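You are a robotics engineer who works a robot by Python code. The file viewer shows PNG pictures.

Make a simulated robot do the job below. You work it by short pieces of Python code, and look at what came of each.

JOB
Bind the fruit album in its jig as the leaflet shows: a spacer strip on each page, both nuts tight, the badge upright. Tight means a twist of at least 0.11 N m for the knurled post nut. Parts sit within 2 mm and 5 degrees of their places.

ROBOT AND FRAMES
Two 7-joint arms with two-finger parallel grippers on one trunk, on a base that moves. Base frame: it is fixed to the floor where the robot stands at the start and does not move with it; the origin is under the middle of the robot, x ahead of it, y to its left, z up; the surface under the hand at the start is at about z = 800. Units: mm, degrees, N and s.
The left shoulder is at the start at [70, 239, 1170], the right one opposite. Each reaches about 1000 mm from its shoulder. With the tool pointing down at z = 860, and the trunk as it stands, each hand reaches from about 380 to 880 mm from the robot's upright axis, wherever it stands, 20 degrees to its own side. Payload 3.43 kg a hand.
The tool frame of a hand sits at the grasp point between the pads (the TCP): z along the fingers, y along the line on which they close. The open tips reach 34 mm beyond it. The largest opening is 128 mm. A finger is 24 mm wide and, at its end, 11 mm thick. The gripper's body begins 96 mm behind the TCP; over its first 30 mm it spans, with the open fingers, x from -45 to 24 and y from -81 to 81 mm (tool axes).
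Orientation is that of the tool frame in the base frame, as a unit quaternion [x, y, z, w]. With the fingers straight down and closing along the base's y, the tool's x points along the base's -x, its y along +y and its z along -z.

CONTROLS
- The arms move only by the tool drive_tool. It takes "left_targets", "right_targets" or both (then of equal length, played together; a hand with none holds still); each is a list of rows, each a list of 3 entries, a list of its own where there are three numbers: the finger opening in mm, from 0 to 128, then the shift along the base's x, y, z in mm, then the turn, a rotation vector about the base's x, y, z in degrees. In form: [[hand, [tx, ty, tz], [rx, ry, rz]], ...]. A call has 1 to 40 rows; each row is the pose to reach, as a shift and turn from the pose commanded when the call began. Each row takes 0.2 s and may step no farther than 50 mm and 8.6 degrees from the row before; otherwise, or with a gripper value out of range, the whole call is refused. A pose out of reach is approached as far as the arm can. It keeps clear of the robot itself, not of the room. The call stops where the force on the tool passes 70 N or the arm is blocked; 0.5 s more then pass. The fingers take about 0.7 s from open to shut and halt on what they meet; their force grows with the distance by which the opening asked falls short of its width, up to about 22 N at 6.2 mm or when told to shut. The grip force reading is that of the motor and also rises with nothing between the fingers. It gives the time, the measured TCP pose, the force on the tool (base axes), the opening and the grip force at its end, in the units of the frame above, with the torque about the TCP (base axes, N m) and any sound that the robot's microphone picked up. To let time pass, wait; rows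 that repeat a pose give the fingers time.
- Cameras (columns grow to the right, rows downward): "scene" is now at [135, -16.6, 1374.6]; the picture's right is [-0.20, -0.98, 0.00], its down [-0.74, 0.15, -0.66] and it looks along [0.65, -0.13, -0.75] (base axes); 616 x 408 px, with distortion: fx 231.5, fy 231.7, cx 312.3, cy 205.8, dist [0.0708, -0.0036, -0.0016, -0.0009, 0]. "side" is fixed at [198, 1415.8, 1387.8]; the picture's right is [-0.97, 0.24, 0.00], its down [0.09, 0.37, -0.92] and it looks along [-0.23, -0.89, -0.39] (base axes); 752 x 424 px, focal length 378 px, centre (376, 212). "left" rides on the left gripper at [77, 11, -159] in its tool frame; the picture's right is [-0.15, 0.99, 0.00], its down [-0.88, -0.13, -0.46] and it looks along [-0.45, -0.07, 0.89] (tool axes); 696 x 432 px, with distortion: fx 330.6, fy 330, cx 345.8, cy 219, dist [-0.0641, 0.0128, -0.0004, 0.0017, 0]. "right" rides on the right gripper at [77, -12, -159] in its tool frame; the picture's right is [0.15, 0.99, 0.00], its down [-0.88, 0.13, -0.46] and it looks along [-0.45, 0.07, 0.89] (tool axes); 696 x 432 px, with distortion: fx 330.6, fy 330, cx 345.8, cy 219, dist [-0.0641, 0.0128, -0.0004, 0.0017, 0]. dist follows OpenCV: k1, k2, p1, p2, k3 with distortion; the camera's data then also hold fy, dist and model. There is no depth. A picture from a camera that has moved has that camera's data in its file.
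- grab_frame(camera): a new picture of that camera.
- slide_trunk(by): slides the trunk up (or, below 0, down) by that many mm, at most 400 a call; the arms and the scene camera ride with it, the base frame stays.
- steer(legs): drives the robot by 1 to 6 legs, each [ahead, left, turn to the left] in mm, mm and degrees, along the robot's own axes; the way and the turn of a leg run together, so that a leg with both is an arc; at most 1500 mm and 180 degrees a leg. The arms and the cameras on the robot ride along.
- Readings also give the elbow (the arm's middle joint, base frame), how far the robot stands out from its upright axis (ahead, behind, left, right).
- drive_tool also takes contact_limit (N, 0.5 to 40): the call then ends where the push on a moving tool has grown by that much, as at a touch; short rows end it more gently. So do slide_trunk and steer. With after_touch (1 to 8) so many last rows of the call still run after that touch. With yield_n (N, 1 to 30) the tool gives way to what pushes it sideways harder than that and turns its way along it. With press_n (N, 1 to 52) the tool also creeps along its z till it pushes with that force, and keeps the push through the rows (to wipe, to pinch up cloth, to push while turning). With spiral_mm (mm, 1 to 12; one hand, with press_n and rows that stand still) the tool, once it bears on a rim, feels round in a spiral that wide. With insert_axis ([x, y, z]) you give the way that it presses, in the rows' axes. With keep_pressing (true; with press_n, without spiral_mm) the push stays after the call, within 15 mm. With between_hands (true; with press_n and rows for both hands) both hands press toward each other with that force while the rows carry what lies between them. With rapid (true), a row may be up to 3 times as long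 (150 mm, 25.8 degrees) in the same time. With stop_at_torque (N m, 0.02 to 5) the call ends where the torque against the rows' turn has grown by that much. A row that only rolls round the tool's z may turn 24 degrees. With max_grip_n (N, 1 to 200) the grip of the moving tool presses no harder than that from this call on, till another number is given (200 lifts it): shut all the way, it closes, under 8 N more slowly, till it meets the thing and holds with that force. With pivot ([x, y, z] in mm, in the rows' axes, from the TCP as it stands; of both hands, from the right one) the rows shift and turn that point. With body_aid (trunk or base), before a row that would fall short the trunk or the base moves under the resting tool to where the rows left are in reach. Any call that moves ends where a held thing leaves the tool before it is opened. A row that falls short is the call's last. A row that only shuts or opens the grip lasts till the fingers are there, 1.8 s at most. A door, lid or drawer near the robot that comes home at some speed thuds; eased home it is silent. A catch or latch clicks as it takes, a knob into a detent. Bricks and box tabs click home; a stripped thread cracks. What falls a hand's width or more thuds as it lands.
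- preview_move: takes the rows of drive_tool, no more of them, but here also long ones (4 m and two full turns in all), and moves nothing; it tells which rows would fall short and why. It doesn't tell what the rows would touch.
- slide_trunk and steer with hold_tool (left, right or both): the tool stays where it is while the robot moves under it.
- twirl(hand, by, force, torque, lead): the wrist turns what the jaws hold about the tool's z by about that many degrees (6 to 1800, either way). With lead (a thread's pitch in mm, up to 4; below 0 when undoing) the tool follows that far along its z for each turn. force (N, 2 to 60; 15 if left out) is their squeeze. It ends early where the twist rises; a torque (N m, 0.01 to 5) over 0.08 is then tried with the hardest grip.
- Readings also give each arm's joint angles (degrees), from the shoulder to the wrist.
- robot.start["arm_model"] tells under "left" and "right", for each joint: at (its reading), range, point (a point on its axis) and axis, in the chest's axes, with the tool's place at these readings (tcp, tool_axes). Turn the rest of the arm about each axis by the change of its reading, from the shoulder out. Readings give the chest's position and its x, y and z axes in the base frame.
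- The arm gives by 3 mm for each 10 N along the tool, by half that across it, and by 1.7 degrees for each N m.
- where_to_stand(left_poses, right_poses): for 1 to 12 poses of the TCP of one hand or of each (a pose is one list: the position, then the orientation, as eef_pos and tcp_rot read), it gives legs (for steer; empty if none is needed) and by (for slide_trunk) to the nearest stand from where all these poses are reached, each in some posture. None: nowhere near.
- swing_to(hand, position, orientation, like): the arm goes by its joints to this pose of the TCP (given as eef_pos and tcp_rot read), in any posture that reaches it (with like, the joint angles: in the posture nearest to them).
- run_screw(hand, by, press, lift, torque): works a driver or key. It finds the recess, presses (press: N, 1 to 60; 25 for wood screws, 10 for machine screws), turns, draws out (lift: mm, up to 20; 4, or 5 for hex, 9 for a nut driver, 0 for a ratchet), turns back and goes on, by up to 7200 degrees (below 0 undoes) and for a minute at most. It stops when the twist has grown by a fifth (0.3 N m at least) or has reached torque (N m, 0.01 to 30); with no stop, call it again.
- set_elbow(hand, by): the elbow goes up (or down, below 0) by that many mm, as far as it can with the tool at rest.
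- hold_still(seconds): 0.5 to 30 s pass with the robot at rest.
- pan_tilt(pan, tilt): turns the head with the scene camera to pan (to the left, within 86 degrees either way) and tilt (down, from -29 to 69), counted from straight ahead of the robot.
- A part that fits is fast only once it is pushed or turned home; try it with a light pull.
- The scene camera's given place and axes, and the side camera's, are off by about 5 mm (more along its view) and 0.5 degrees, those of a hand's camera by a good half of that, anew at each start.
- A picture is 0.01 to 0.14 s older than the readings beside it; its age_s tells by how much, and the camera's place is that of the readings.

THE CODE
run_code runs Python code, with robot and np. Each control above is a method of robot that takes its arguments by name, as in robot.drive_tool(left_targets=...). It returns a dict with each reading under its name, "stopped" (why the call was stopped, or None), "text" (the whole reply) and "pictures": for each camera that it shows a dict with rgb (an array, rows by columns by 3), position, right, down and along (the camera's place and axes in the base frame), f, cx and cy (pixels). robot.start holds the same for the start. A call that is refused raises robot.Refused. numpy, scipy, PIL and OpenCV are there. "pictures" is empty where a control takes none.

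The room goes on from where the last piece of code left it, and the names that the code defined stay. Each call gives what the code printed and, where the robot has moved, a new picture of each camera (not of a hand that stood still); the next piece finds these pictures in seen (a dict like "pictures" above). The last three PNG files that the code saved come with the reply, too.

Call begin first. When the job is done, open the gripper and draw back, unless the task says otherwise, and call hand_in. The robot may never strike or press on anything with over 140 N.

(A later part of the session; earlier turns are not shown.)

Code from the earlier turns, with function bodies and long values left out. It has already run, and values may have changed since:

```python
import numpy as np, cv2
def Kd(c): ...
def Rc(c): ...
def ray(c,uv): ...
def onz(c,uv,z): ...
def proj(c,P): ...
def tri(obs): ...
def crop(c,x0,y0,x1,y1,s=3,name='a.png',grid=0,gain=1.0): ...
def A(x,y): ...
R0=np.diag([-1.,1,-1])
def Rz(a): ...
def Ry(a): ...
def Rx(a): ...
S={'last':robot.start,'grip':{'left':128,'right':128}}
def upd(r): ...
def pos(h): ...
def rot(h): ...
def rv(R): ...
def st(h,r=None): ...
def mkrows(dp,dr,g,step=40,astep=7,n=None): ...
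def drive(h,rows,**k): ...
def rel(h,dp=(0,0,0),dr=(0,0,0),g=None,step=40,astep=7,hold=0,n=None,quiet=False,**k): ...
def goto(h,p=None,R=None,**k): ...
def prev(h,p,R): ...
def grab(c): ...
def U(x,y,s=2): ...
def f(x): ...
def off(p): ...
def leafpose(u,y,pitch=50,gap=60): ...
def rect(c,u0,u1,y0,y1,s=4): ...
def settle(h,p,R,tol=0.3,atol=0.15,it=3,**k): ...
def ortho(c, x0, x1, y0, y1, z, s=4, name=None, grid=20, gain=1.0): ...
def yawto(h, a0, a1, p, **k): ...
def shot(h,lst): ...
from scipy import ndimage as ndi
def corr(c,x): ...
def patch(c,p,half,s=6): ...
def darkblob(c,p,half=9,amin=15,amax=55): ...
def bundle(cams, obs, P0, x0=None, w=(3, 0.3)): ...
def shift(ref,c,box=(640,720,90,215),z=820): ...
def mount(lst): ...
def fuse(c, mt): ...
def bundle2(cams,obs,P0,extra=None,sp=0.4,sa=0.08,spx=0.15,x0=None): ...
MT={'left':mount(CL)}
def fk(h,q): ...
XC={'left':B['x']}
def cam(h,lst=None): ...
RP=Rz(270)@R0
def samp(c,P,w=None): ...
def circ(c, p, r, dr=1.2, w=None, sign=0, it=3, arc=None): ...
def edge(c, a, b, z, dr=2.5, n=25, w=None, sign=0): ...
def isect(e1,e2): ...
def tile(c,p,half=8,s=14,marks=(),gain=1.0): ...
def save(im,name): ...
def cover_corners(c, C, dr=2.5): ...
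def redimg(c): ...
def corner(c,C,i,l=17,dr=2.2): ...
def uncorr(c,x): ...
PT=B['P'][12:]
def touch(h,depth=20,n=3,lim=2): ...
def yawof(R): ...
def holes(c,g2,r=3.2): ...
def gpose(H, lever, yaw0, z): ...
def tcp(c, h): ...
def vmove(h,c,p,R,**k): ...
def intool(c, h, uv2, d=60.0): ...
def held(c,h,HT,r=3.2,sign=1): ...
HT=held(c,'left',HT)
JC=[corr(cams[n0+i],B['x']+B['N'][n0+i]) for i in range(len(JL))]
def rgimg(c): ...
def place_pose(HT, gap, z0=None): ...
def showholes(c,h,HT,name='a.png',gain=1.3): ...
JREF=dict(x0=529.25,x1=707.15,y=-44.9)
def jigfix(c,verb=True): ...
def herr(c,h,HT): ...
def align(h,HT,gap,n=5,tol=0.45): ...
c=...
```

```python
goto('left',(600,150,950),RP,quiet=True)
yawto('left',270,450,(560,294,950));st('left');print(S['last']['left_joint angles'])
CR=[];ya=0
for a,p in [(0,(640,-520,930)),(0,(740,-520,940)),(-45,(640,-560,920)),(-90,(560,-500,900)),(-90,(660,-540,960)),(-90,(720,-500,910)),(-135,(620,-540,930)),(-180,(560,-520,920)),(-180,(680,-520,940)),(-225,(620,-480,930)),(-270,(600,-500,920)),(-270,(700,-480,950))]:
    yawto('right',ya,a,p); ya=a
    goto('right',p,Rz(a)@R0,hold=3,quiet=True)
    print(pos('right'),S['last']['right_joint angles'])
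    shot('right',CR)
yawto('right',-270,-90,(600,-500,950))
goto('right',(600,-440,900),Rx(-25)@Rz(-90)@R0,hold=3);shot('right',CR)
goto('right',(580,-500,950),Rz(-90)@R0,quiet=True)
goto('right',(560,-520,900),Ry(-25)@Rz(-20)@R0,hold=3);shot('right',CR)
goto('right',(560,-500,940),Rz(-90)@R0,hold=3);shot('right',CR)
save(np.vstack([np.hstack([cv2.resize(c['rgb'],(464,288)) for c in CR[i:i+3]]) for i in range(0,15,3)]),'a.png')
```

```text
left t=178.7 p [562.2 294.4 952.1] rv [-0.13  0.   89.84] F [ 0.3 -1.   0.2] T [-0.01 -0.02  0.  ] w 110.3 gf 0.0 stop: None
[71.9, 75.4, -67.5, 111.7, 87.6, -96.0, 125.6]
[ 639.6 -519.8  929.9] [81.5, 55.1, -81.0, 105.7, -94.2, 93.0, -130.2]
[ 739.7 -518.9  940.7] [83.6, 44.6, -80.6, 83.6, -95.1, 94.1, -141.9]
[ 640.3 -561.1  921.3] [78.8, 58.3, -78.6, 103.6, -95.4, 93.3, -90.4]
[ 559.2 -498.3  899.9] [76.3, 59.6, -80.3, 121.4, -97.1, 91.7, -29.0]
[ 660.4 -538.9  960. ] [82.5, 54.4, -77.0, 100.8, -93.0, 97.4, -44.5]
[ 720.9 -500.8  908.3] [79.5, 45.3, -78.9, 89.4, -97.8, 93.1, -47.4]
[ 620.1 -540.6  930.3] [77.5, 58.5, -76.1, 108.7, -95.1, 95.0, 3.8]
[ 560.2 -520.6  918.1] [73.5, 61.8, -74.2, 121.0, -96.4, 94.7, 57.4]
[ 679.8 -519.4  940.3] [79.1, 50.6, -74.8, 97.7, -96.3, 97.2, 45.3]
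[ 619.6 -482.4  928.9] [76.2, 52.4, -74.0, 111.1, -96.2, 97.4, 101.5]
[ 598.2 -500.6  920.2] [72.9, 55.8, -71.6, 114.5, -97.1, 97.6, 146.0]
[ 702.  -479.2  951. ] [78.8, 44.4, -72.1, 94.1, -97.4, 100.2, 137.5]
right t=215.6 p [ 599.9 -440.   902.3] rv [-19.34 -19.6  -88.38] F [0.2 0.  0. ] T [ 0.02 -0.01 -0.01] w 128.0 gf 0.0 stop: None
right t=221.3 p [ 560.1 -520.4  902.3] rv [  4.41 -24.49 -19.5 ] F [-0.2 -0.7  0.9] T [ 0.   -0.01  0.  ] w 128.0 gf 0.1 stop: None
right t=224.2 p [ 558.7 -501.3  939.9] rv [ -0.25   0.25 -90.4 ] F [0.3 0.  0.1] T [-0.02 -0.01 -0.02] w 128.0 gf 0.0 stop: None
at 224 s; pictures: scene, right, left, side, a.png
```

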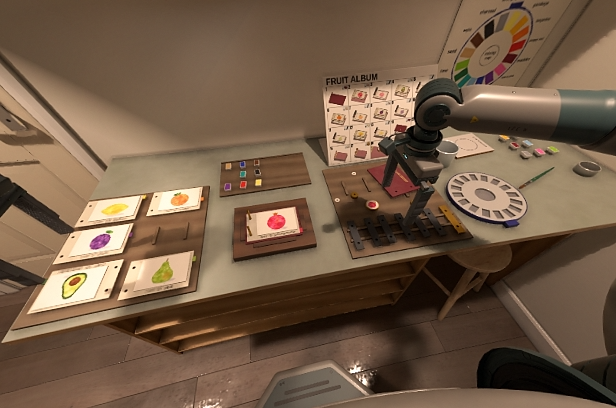

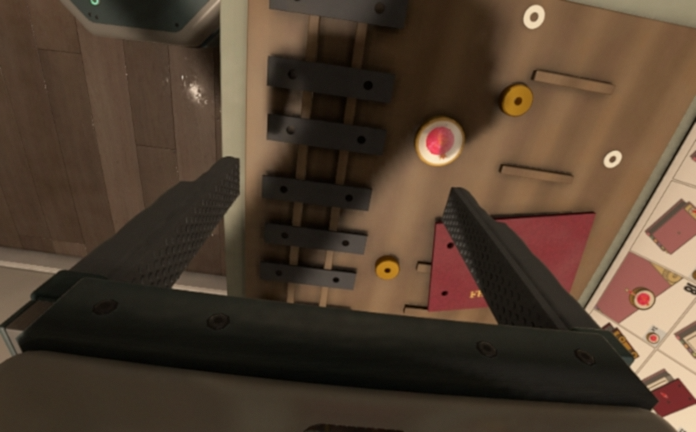

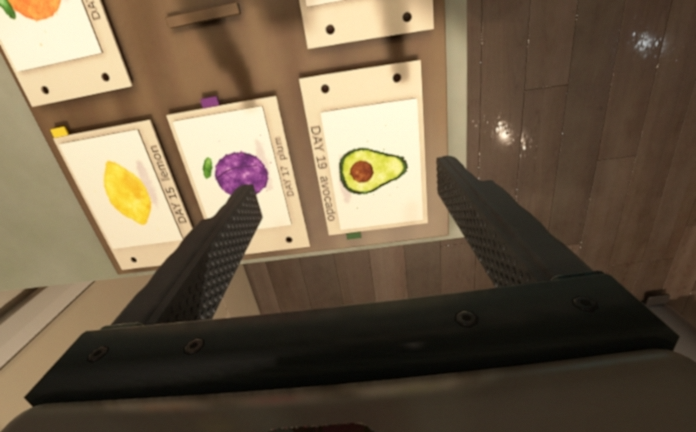

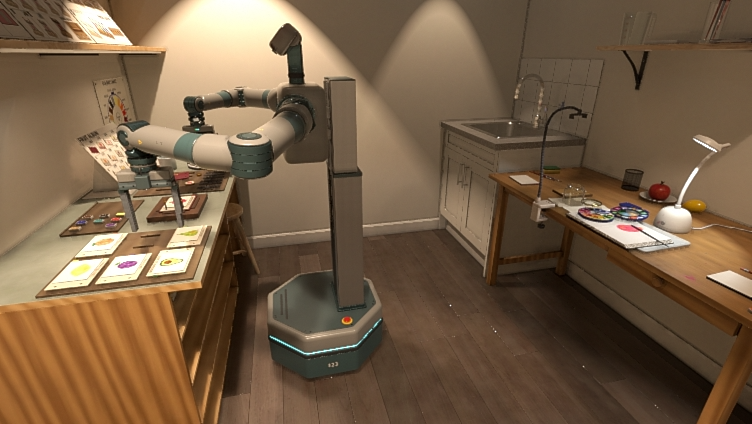

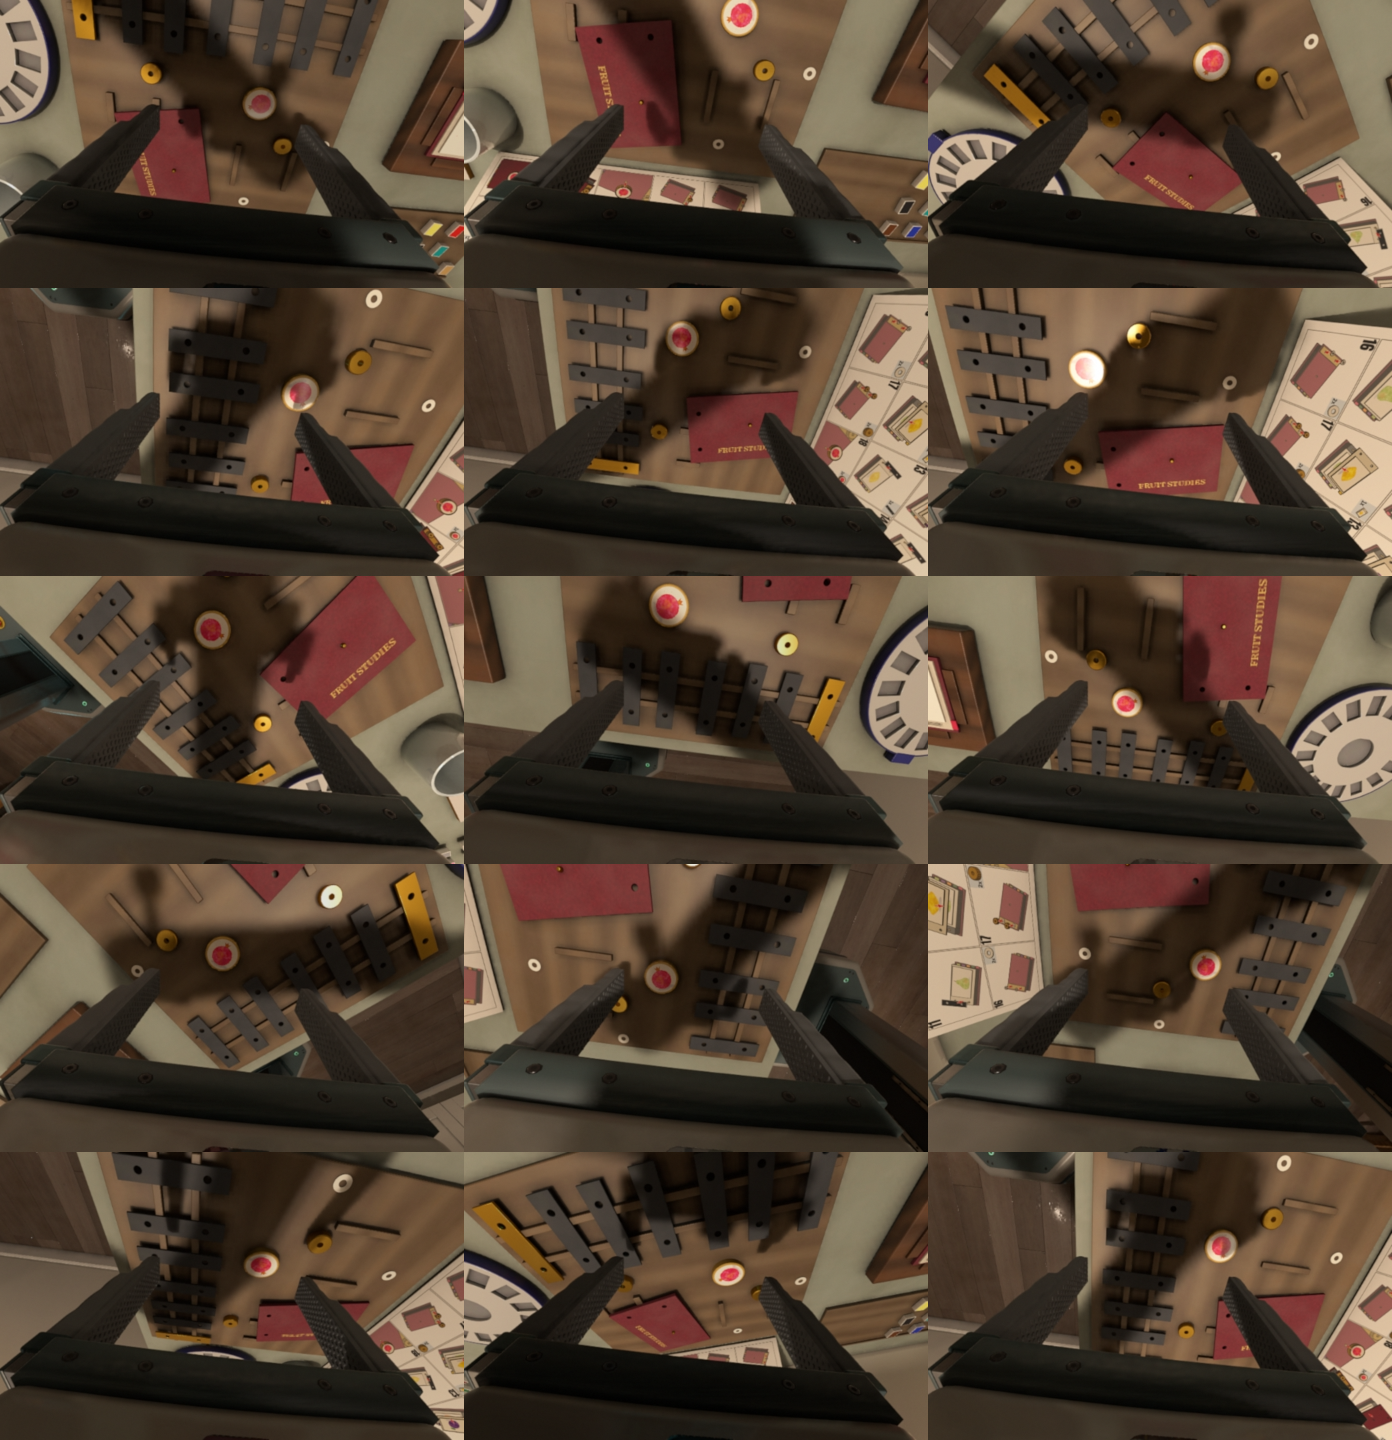

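```python
MT['right']=mount(CR);print(MT['right'])
FR=[fuse(c,MT['right']) for c in CR]
mask=np.zeros((432,696),np.uint8)
cv2.fillPoly(mask,[np.array([(0,300),(30,280),(70,265),(180,178),(220,152),(243,152),(244,200),(176,286),(495,320),(440,220),(446,184),(468,184),(500,222),(590,325),(640,335),(696,400),(696,432),(0,432)])],1)
mask=cv2.dilate(mask,np.ones((5,5),np.uint8))
def visible(c,p,r):
    uv=proj(c,np.array(p)+r*np.array([[1,0,0],[0,1,0],[-1,0,0],[0,-1,0],[.7,.7,0],[.7,-.7,0],[-.7,.7,0],[-.7,-.7,0]]))
    if uv.min()<1 or uv[:,0].max()>694 or uv[:,1].max()>430: return False
    return not mask[uv[:,1].astype(int),uv[:,0].astype(int)].any()
def ringsearch(c,p,r,sign,half=6,w=(1,1,1)):
    s=4;im,xx,yy,ok=patch(c,p,half+r+2.5,s)
    g=np.log(im.astype(np.float32)@np.array(w,np.float32)+10)
    k=int((r+2)*s);d=np.hypot(*np.mgrid[-k:k+1,-k:k+1])/s
    o=((d>r+.3)&(d<r+1.8)).astype(np.float32);i=((d<r-.3)&(d>r-1.8)).astype(np.float32)
    sc=sign*cv2.filter2D(g,-1,o/o.sum()-i/i.sum()); sc[np.hypot(xx-p[0],yy-p[1])>half]=-9
    a=np.unravel_index(sc.argmax(),sc.shape);return np.array([xx[a],yy[a],p[2]]),sc[a]
F=[('w1',(684,-377,807),8.3,-1,(1,1,1)),('w2',(802,-474,807),8.3,-1,(1,1,1)),('n1',(690,-438,817),2.9,1,(1,1,0)),('n2',(616,-620,817),2.9,1,(1,1,0)),('bd',(635,-482,815),20,-1,(0,0,1)),
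 ('c1',(674,-580,817),3.4,1,(1,0,0)),('c2',(686,-641,817),3.4,1,(1,0,0)),('b1',(564.5,-695,818),3.4,1,(1,1,0)),('b2',(504.5,-695,818),3.4,1,(1,1,0))]
P0=np.array([f[1] for f in F],float);x=np.zeros(6)
for itn in range(2):
    obs=[];tl=[]
    for i,c in enumerate(FR):
        cc=corr(c,x);row=[]
        for j,f in enumerate(F):
            t=np.zeros((96,96,3),np.uint8)
            if visible(cc,P0[j],f[2]+2):
                q,scv=ringsearch(cc,P0[j],f[2],f[3],7 if itn==0 else 2.5,f[4]);o=circ(cc,q,f[2],1.2,f[4],f[3])
                good=o is not None and scv>.25 and o[2]<.2
                if good: obs.append((i,j,proj(cc,o[0])))
                hf=f[2]*1.6
                if o is not None: t=cv2.resize(tile(cc,P0[j],hf,48/hf,[(o[0],o[1],(0,255,255) if good else (255,0,0))],1.4),(96,96))
            row.append(t)
        tl.append(np.vstack(row))
    BR=bundle2(FR,obs,P0,extra=lambda P:np.r_[(np.linalg.norm(P[5::2]-P[6::2],axis=1)-60)/.15,(P[0,2]-P[1,2])/.2],spx=.25,x0=x)
    x=BR['x'];P0=BR['P'];print(len(obs),x,BR['sx'],BR['res'].std(0))
print(P0);print(BR['N'])
save(np.hstack(tl),'a.png')
```

```text
(array([  77.06,  -11.83, -159.91]), array([[ 0.15, -0.88, -0.45],
       [ 0.99,  0.13,  0.07],
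       [-0.  , -0.46,  0.89]]))
72 [ 1.93 -0.85  2.94 -0.15 -0.31  0.23] [0.3  0.64 1.06 0.07 0.08 0.11] [0.08 0.06]
64 [ 1.93 -0.86  2.88 -0.16 -0.3   0.23] [0.31 0.67 1.08 0.07 0.08 0.11] [0.07 0.06]
[[ 685.88 -378.8   809.98]
 [ 801.42 -475.27  809.96]
 [ 690.44 -439.76  819.3 ]
 [ 617.19 -618.29  819.52]
 [ 636.93 -482.91  817.86]
 [ 672.17 -579.37  820.9 ]
 [ 683.17 -638.4   820.98]
 [ 565.45 -692.75  818.76]
 [ 505.43 -692.61  818.39]]
[[ 0.    0.28 -0.09 -0.05 -0.    0.01]
 [-0.06 -0.2   0.33  0.02 -0.03  0.  ]
 [ 0.12 -0.07 -0.    0.01  0.01 -0.03]
 [ 0.09  0.15 -0.15 -0.03  0.02  0.02]
 [ 0.11 -0.02  0.22 -0.    0.03 -0.02]
 [-0.19 -0.2  -0.76  0.03 -0.04 -0.02]
 [ 0.07 -0.19  0.13  0.06  0.01 -0.01]
 [ 0.04  0.33  0.1  -0.06 -0.02  0.05]
 [ 0.4   0.09 -0.04 -0.02  0.07  0.04]
 [-0.16  0.34 -0.01 -0.05 -0.04  0.05]
 [-0.21 -0.05 -0.25  0.01 -0.   -0.07]
 [-0.02 -0.02 -0.12  0.   -0.01 -0.  ]
 [-0.    0.02  0.26 -0.01  0.01 -0.02]
 [-0.04 -0.27  0.25  0.04 -0.02  0.06]
 [-0.09 -0.18 -0.    0.03  0.   -0.05]]
at 224 s; pictures: a.png
```

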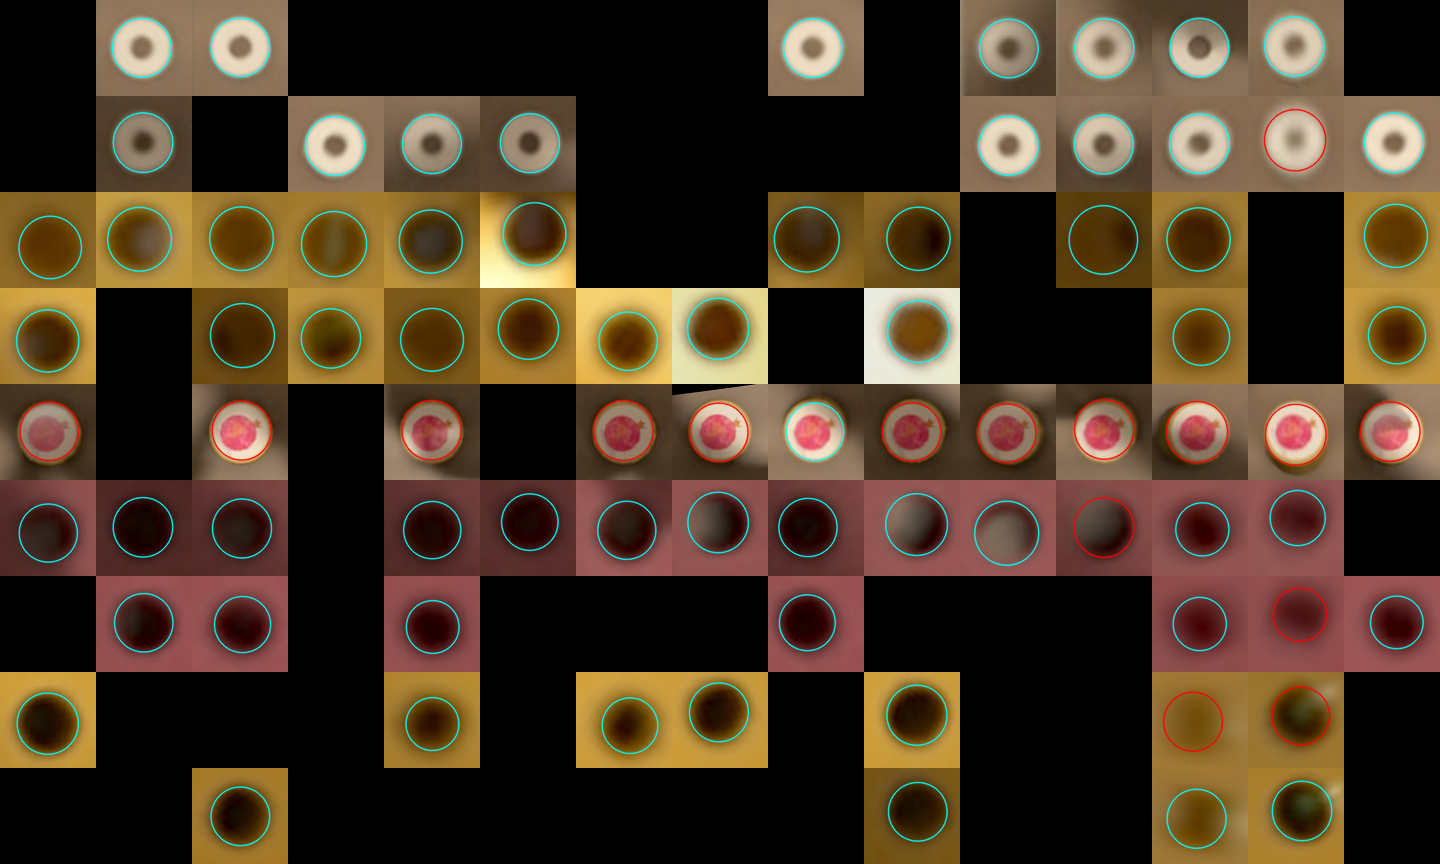

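```python
XC['right']=BR['x'];PR=dict(zip([f[0] for f in F],BR['P']))
RC=[corr(c,BR['x']+BR['N'][i]) for i,c in enumerate(FR)]
ortho(RC[13],470,610,-720,-370,818.5,4,'a.png',10,1.5)
SP={}
for k,y in enumerate([-391,-446,-490,-544,-593,-640]):
    ob=[[],[]]
    for c in RC:
        for j,x in enumerate([566,506]):
            g=np.array([x,y,818.5])
            if visible(c,g,6):
                q,scv=ringsearch(c,g,3.3,1,5.5);o=circ(c,q,3.3,1.0,(1,1,1),1)
                if o is not None and scv>.3 and o[2]<.2: ob[j].append((c,proj(c,o[0])))
    SP[k]=[tri(o)[0] if len(o)>2 else None for o in ob];print(k,SP[k],[len(o) for o in ob])
goto('right',(640,-400,900),RP,g=0,hold=2)
goto('right',(640,-400,855),RP)
touch('right',20)
```

```text
0 [array([ 567.97, -391.84,  817.74]), array([ 507.8 , -391.56,  817.84])] [7, 4]
1 [array([ 568.42, -445.83,  817.66]), array([ 508.43, -445.52,  817.78])] [11, 8]
2 [array([ 569.84, -489.68,  817.63]), array([ 509.85, -489.35,  817.53])] [12, 8]
3 [array([ 566.89, -544.2 ,  817.64]), array([ 506.88, -543.88,  817.62])] [12, 9]
4 [array([ 570.36, -592.73,  817.53]), array([ 510.47, -592.4 ,  817.72])] [10, 8]
5 [array([ 566.43, -638.82,  817.86]), array([ 506.47, -638.66,  817.65])] [9, 3]
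right t=225.7 p [ 640.2 -397.2  902.8] rv [  0.13  -0.13 -90.16] F [-1.1 -0.5  0. ] T [0.02 0.01 0.01] w 0.0 gf 15.5 stop: None
right t=226.7 p [ 640.9 -397.3  852.1] rv [  0.     0.   -89.68] F [-0.4  0.1  0.1] T [ 0.01 -0.04 -0.03] w 0.0 gf 15.7 stop: None
touch right [ 641.6 -401.1] [np.float64(842.0), np.float64(841.8), np.float64(842.7)] 808.1666666666666
at 235 s; pictures: scene, right, side, a.png
```

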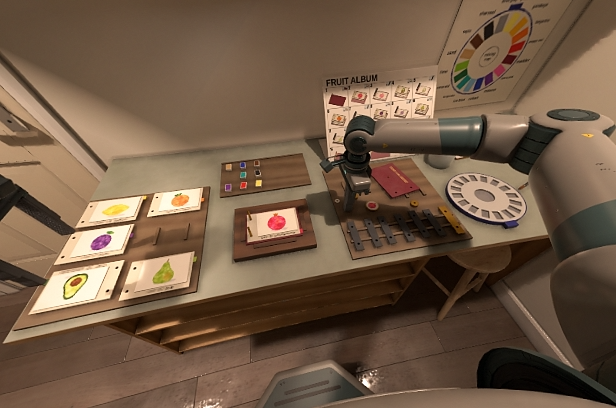

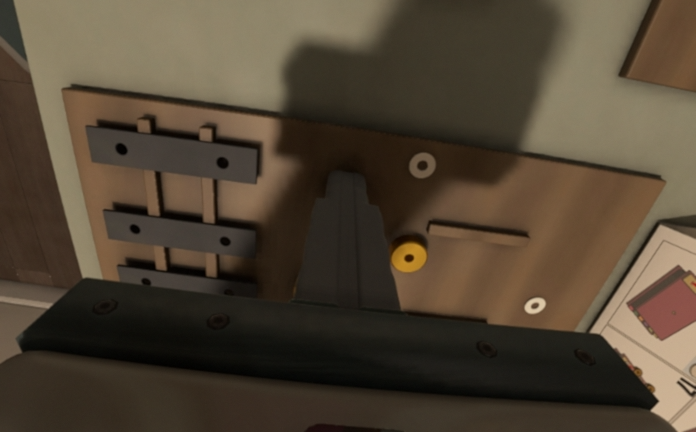

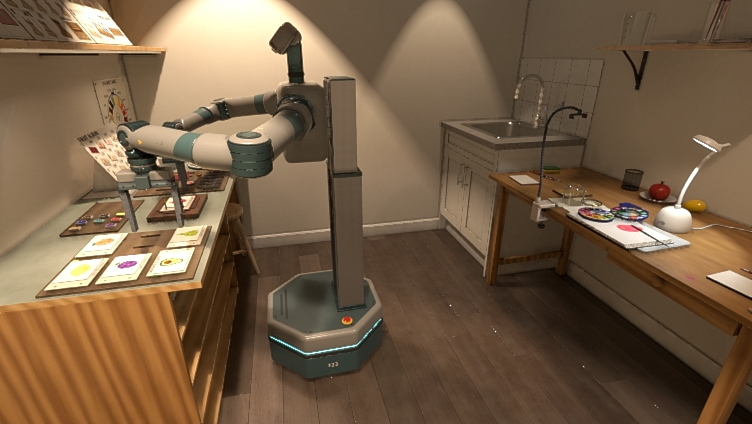

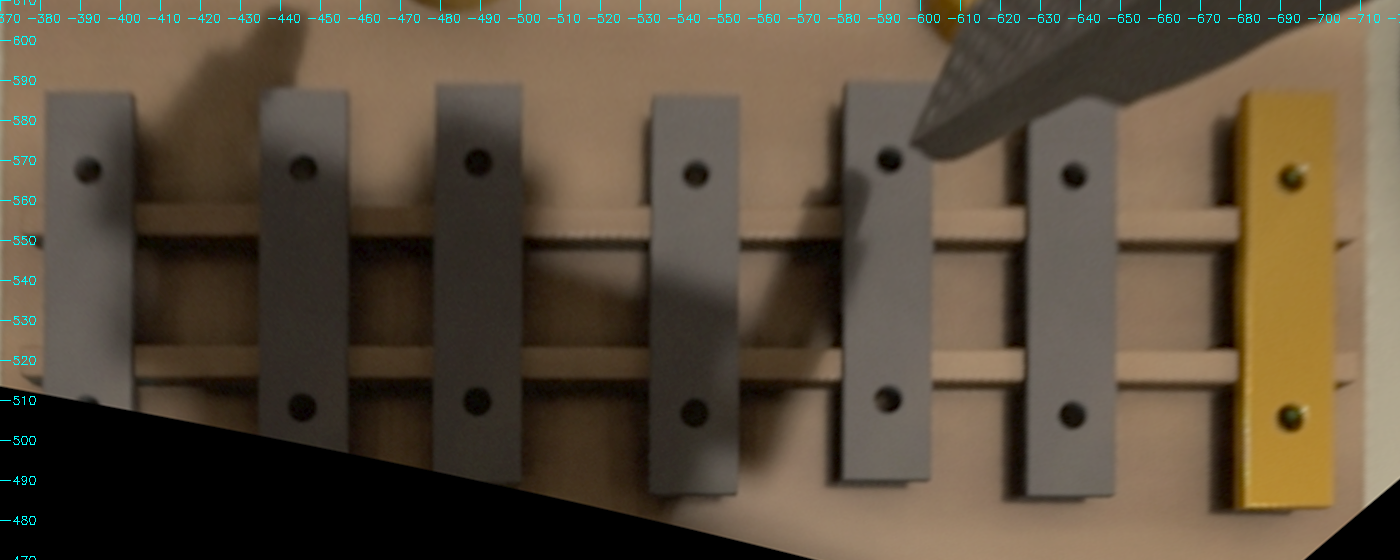

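```python
def ringabs(c,p,r,half=2.5):
    # centre that best explains a round edge of either sign
    s=6;im,xx,yy,ok=patch(c,p,half+r+2,s)
    L=np.log(im.astype(np.float32)+12)
    best=np.zeros(L.shape[:2],np.float32)
    gx=np.stack([cv2.Sobel(cv2.GaussianBlur(L[...,k],(0,0),2),cv2.CV_32F,1,0) for k in range(3)],-1)
    gy=np.stack([cv2.Sobel(cv2.GaussianBlur(L[...,k],(0,0),2),cv2.CV_32F,0,1) for k in range(3)],-1)
    for t in np.linspace(0,2*np.pi,32,endpoint=False):
        g=np.sqrt(np.linalg.norm(gx*np.cos(t)+gy*np.sin(t),axis=2))
        best+=ndi.shift(g,(-r*s*np.sin(t),-r*s*np.cos(t)),order=1)
    best[np.hypot(xx-p[0],yy-p[1])>half]=0
    a=np.unravel_index(best.argmax(),best.shape);return np.array([xx[a],yy[a],p[2]])
def holes2(c,g2,r=3.3,half=2.5,name=None):
    out=[];t=[]
    for g in g2:
        q=ringabs(c,g,r,half);o=circ(c,q,r,.9)
        out.append(q if o is None else o[0]);t.append(tile(c,g,7,14,[(out[-1],r,(0,255,255))],1.6))
    TL.append(np.vstack(t))
    return np.array(out)
def held(c,h,HT,r=3.3,half=2):
    p0,Rt=tcp(c,h); H=holes2(c,p0+HT@Rt.T,r,half); return intool(c,h,proj(c,H))
def approach(h,Hh,lever,yaw,w,ztool=30,hover=12):
    z=Hh[:,2].mean()
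    p,R=gpose(Hh,lever,yaw,z+34+hover)
    if pos(h)[2]<p[2]+15: rel(h,(0,0,p[2]+20-pos(h)[2]),quiet=True)
    goto(h,np.r_[p[:2],max(pos(h)[2]-40,p[2]+20)],R,g=w,quiet=True)
    goto(h,p,R,hold=2,quiet=True)
    c=cam(h);H=holes2(c,Hh);p,R=gpose(H,lever,yaw,z+37);print('off',tcp(c,h)[0]-p,'len',np.linalg.norm(H[0]-H[1]))
    vmove(h,c,p,R,hold=2,step=5,quiet=True)
    c=cam(h);H=holes2(c,Hh);p,R=gpose(H,lever,yaw,z+ztool);print('off',tcp(c,h)[0]-p,'len',np.linalg.norm(H[0]-H[1]))
    vmove(h,c,p,R,hold=2,step=2,contact_limit=3)
    for k in range(3):
        c=cam(h);H=holes2(c,Hh);HT=intool(c,h,proj(c,H));print('in tool',HT.ravel())
        e=HT.mean(0)-[lever,0,ztool]
        if (abs(e[0])<1.5 and abs(e[1])<.8 and abs(e[2])<.7) or k==2 or S['last']['stopped']: break
        rel(h,rot(h)@e*.9,hold=2,quiet=True,contact_limit=3)
    return HT
def close(h,w):
    g0=S['grip'][h]; gs=list(np.arange(g0-4,w,-4.))+[w,w]
    drive(h,[[float(g),[0,0,0],[0,0,0]] for g in gs]);st(h)
TL=[]
HT=approach('right',np.array(SP[0]),0,-90,112)
save(np.hstack(TL),'a.png')
```

```text
off [-1.37 -1.12  7.51] len 59.910055151393415
off [-0.33  0.91  7.34] len 60.15702186278551
right t=239.7 p [ 538.3 -391.7  846. ] rv [ -0.     0.13 -90.  ] F [ 0.3 -0.7  0.7] T [-0.03  0.04 -0.03] w 111.9 gf 0.0 stop: None
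in tool [  0.37  30.17  28.1    0.63 -29.83  28.1 ]
in tool [ -0.41  30.75  30.29  -0.08 -29.25  30.29]
at 241 s; pictures: scene, right, side, a.png
```

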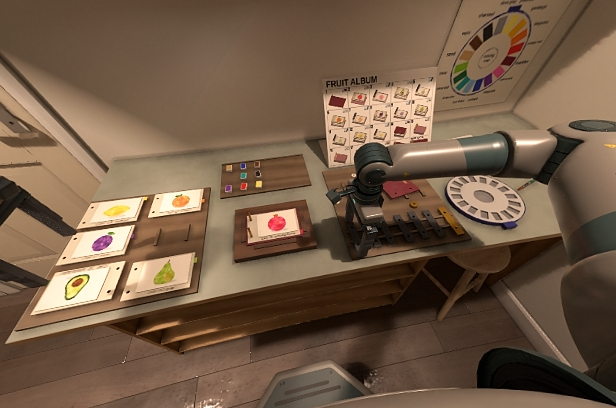

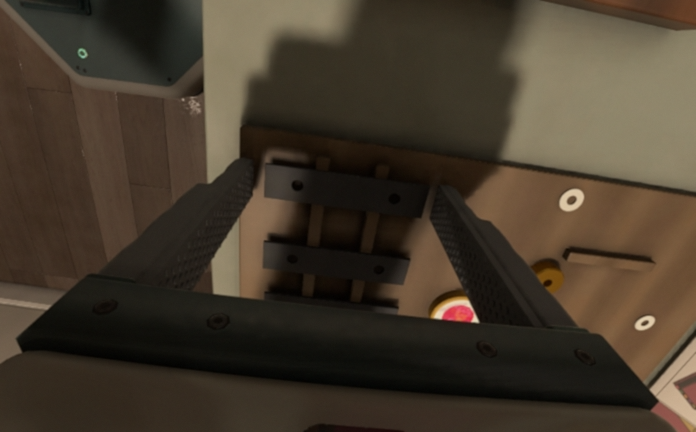

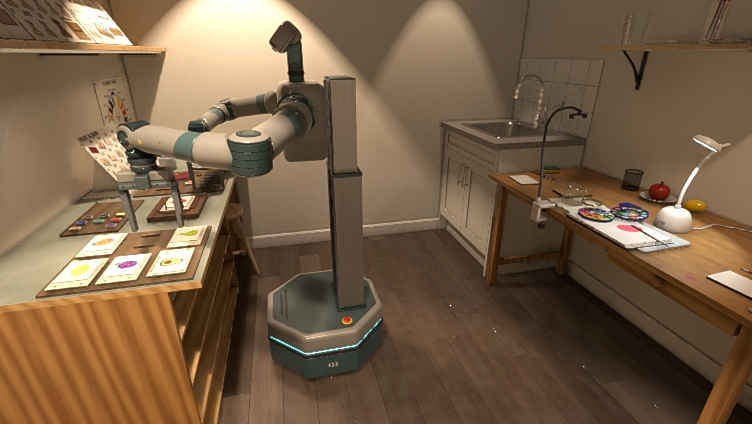

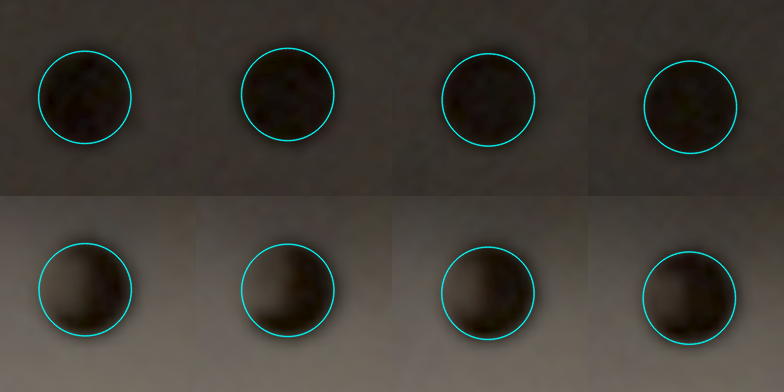

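```python
TL=[]
close('right',92)
c=cam('right');HT=held(c,'right',HT);print(HT)
rel('right',(0,0,25),step=5,hold=1)
c=cam('right');HT=held(c,'right',HT);print(HT)
if abs(HT[0,2]-30)<2.5 and 97<S['last']['right_grip_width']<101:
    rel('right',(0,0,70),step=20,quiet=True)
    p,R=place_pose(HT,30);goto('right',p,R,step=25,hold=2)
    c=cam('right');print(held(c,'right',HT));c=jigfix(c)
    print([circ(c,q,2.1,1.2,w=(.5,1,0),sign=-1) for q in PT])
    p,R=place_pose(HT,8);vmove('right',c,p,R,step=8,hold=3)
    c=jigfix(cam('right'));print(held(c,'right',HT),herr(c,'right',HT));showholes(c,'right',HT,'b.png',1.6)
save(np.hstack(TL),'a.png')
```

```text
right t=242.0 p [ 537.5 -392.9  847.8] rv [ -0.    -0.25 -90.  ] F [-0.1 -1.2 -0.1] T [-0.04 -0.02  0.02] w 99.5 gf 22.0 stop: None
[[ -0.69  29.75  30.16]
 [ -0.66 -30.25  30.16]]
right t=243.4 p [ 538.5 -391.3  873.3] rv [ -0.    -0.25 -90.  ] F [ 0.6 -0.2 -0.3] T [ 0.03 -0.05  0.02] w 99.5 gf 22.3 stop: None
[[ -2.04  29.61  32.6 ]
 [ -1.1  -30.38  32.6 ]]
at 243 s; pictures: scene, right, side, a.png
```

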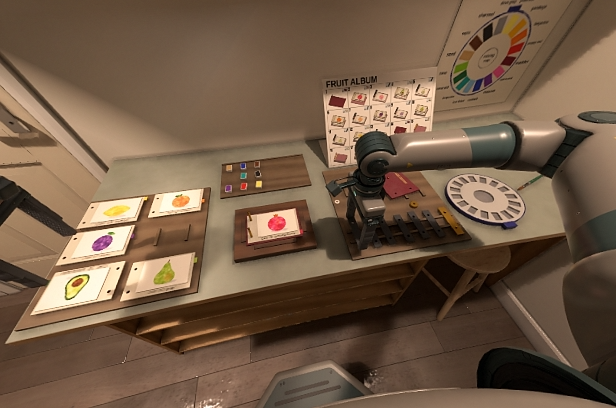

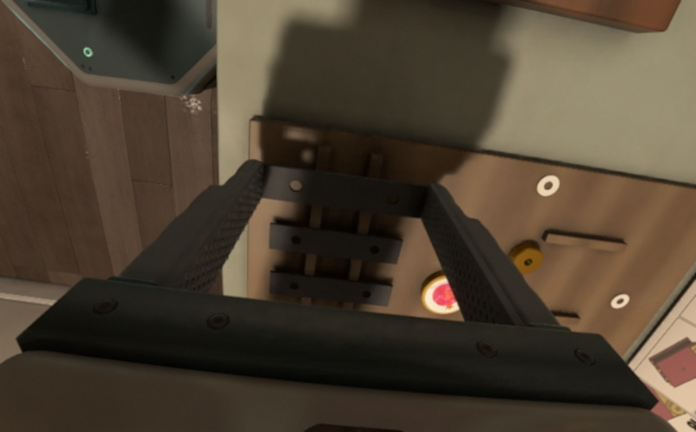

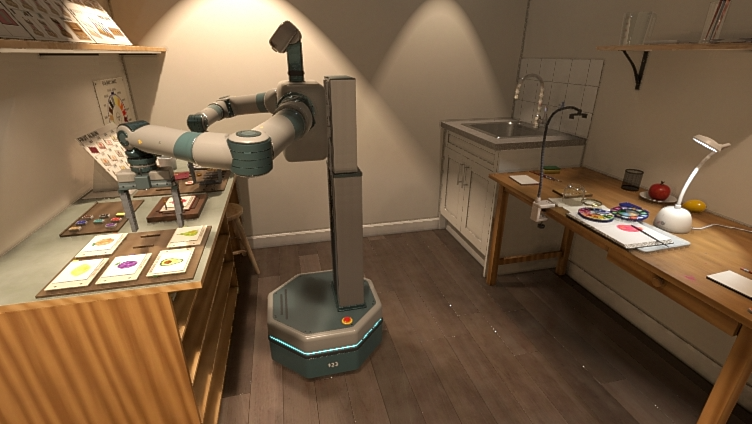

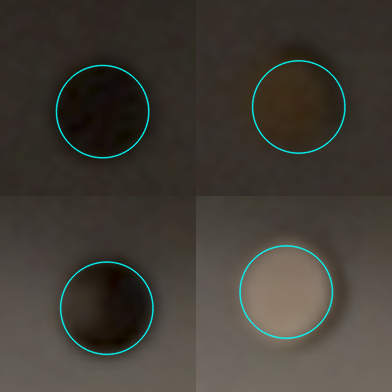

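```python
TL=[]
HT=np.array([[-0.69,29.75,30.16],[-0.66,-30.25,30.16]])
rel('right',(0,0,70),step=20,quiet=True)
p,R=place_pose(HT,30);goto('right',p,R,step=25,hold=2)
c=cam('right');print(held(c,'right',HT));c=jigfix(c)
crop(c,220,100,480,280,5,'c.png',20,1.4)
p,R=place_pose(HT,8);vmove('right',c,p,R,step=8,hold=3)
c=jigfix(cam('right'));print(held(c,'right',HT),herr(c,'right',HT));showholes(c,'right',HT,'b.png',1.6)
save(np.hstack(TL),'a.png')
```

```text
right t=248.2 p [617.8 -95.4 939.1] rv [  0.38  -0.   -90.16] F [1.3 0.7 0. ] T [0.03 0.   0.  ] w 99.5 gf 22.1 stop: None
[[ -0.96  29.71  32.06]
 [ -0.89 -30.29  32.06]]
  jig dx -1.28 dy -0.56 width 177.58 scat [0.18, 0.07, 0.11] ang [179.54, -90.74, 89.66]
right t=250.3 p [615.8 -92.4 914.9] rv [ -0.38  -0.51 -90.49] F [ 0.9  0.3 -0.8] T [ 0.02 -0.02 -0.01] w 99.5 gf 22.0 stop: None
  jig dx -1.97 dy -0.40 width 178.09 scat [0.18, 0.06, 0.08] ang [179.6, -90.65, 89.95]
[[ -0.67  29.69  31.53]
 [ -0.61 -30.31  31.53]] [[-0.95  1.1   8.71]
 [-0.93  0.76  8.77]]
at 250 s; pictures: scene, right, side, c.png, b.png, a.png
```

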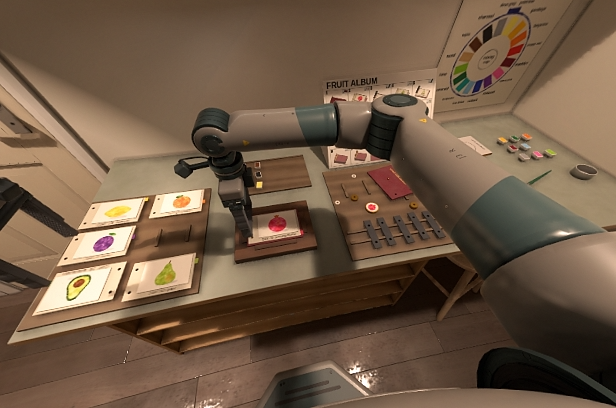

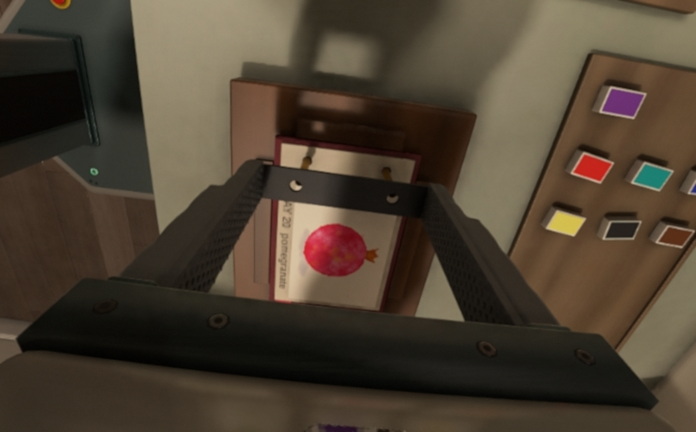

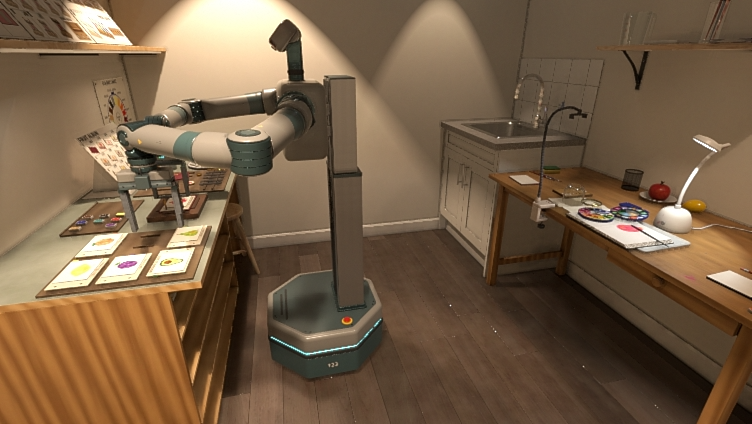

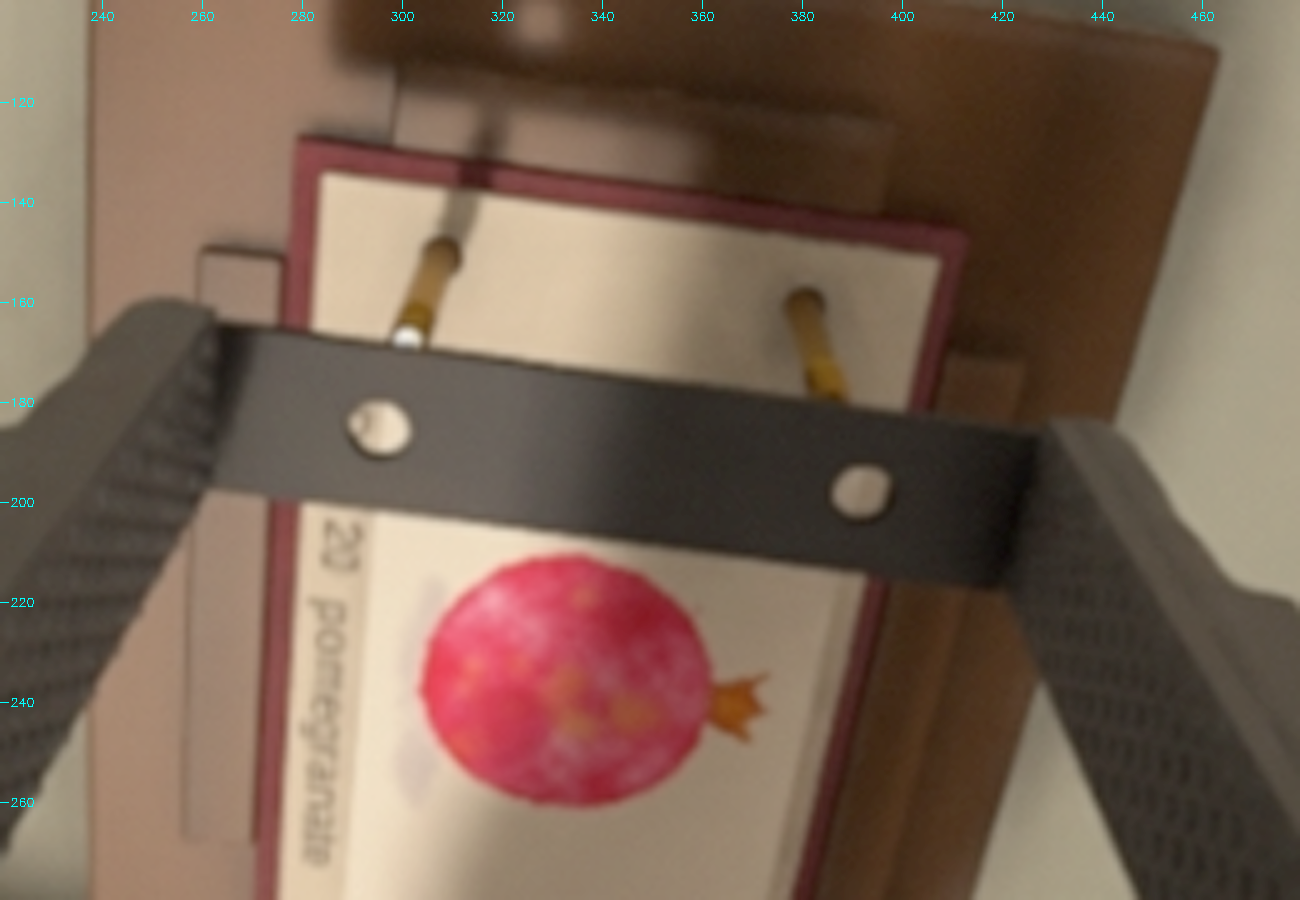

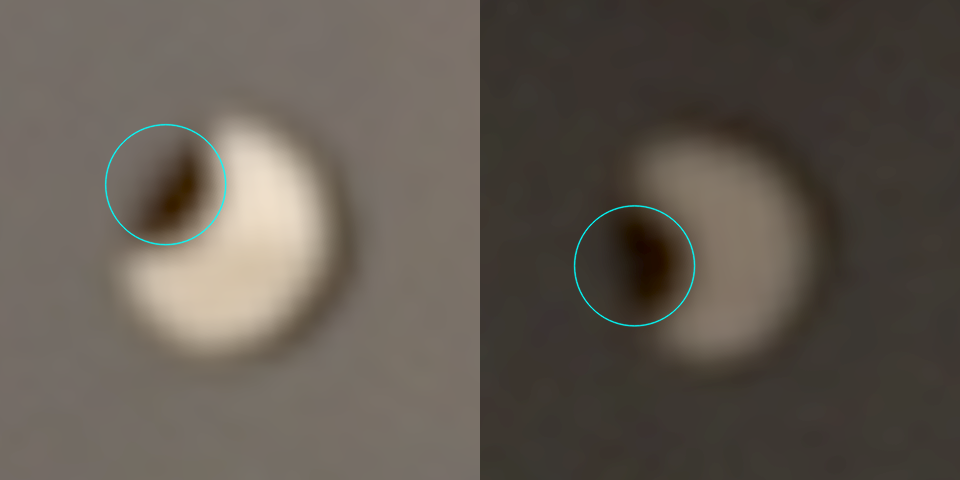

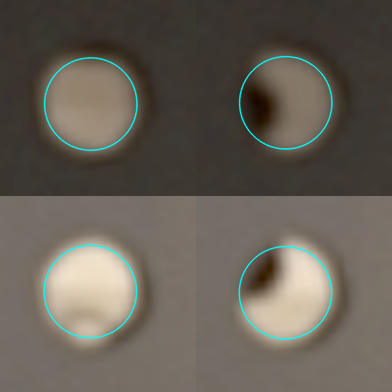

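```python
def thread(h,HT,zstop,gap=6.,img='b.png'):
    c=align(h,HT,gap,6);showholes(c,h,HT,img,1.6)
    e=herr(c,h,HT)
    r=rel(h,(0,0,-(e[:,2].mean()+7)),step=1.5,contact_limit=2.5,hold=1)
    c=jigfix(cam(h));e=herr(c,h,HT);print('after',e.ravel())
    return (not r['stopped']),e
def lower(h,HT,e,ztop):
    # ztop: expected height of the part's top face when home
    d=ztop-(PT[0,2]+e[:,2].mean())-1.0
    r=rel(h,(-.6*e[:,0].mean(),-.6*e[:,1].mean(),d),step=2,contact_limit=3,hold=1)
    c=jigfix(cam(h));e=herr(c,h,HT);z=PT[0,2]+e[:,2].mean();print('down',e.ravel(),'top at',z,'want',ztop)
    return z
def release(h,w,up=None):
    rel(h,(0,0,0.3),g=w,hold=3,quiet=True)
    rel(h,(0,0,935-pos(h)[2] if up is None else up),step=10,hold=1)
ok,e=thread('right',HT,0)
if ok: z=lower('right',HT,e,834.5)
```

```text
jig dx -2.00 dy -0.38 width 178.06 scat [0.23, 0.06, 0.11] ang [179.64, -90.64, 89.86]
err [-0.92  1.08  8.71 -0.91  0.75  8.77]
  jig dx -1.25 dy -0.71 width 177.81 scat [0.14, 0.04, 0.1] ang [179.58, -90.67, 89.76]
err [ 0.47 -0.34  5.58  0.49 -0.25  5.63]
  jig dx -1.14 dy -0.57 width 178.17 scat [0.21, 0.05, 0.11] ang [179.63, -90.52, 89.95]
err [ 0.15 -0.14  5.91  0.17 -0.08  5.97]
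right t=253.6 p [617.8 -95.6 908.9] rv [ -0.13  -0.25 -90.16] F [ 0.6  0.1 -0.6] T [-0.02  0.    0.  ] w 99.5 gf 22.0 stop: stopped in row 6 (right hand): the force on the tool changed by as much as was asked; the commanded pose now lies on the row's line, as far along as the tool got
  jig dx -0.82 dy -0.49 width 177.84 scat [0.19, 0.06, 0.09] ang [179.72, -90.36, 89.78]
after [ 0.19 -0.79  1.4   0.21 -0.7   1.43]
at 254 s; pictures: scene, right, side, b.png
```

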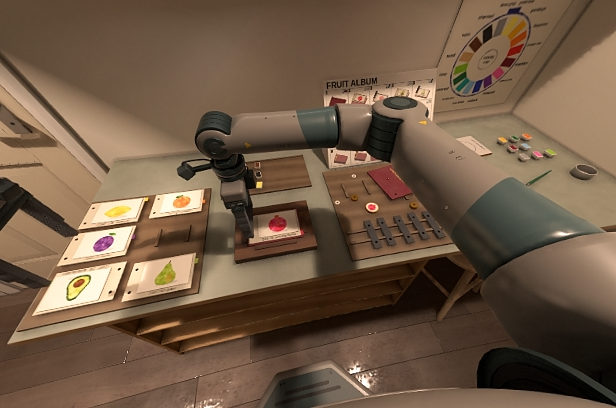

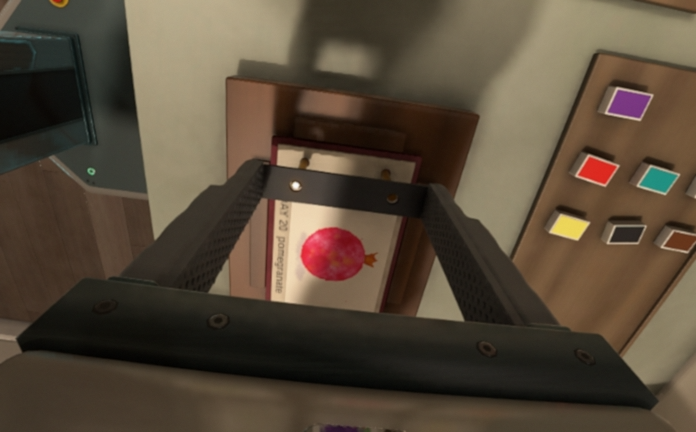

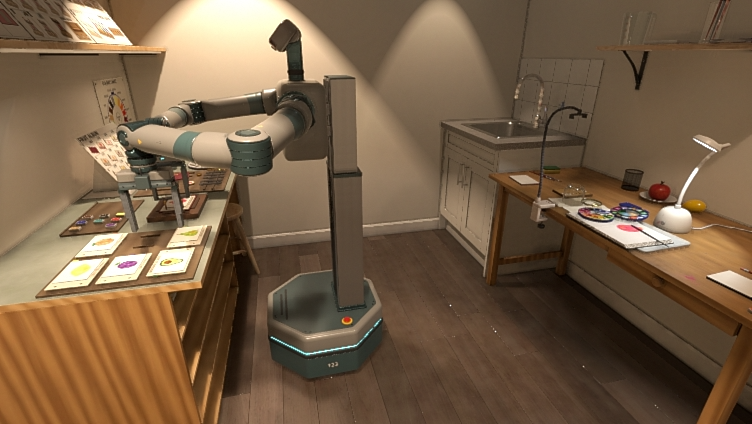

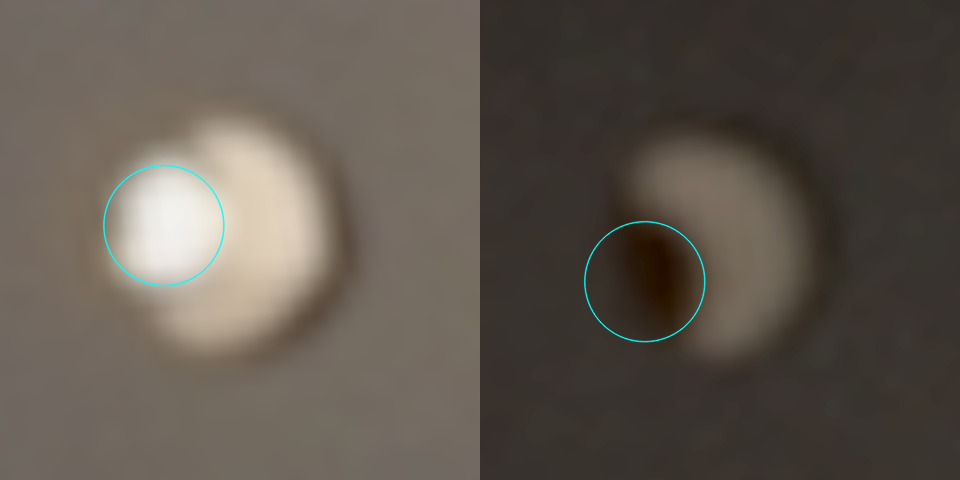

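```python
c=jigfix(cam('right'));showholes(c,'right',HT,'b.png',1.6);TL=[];print(held(c,'right',HT))
crop(c,240,140,450,240,7,'c.png',20,1.4);
```

```text
jig dx -0.81 dy -0.40 width 177.90 scat [0.26, 0.07, 0.09] ang [180.0, -90.4, 89.88]
[[ -0.9   29.77  31.87]
 [ -1.34 -30.23  31.87]]
at 254 s; pictures: b.png, c.png
```

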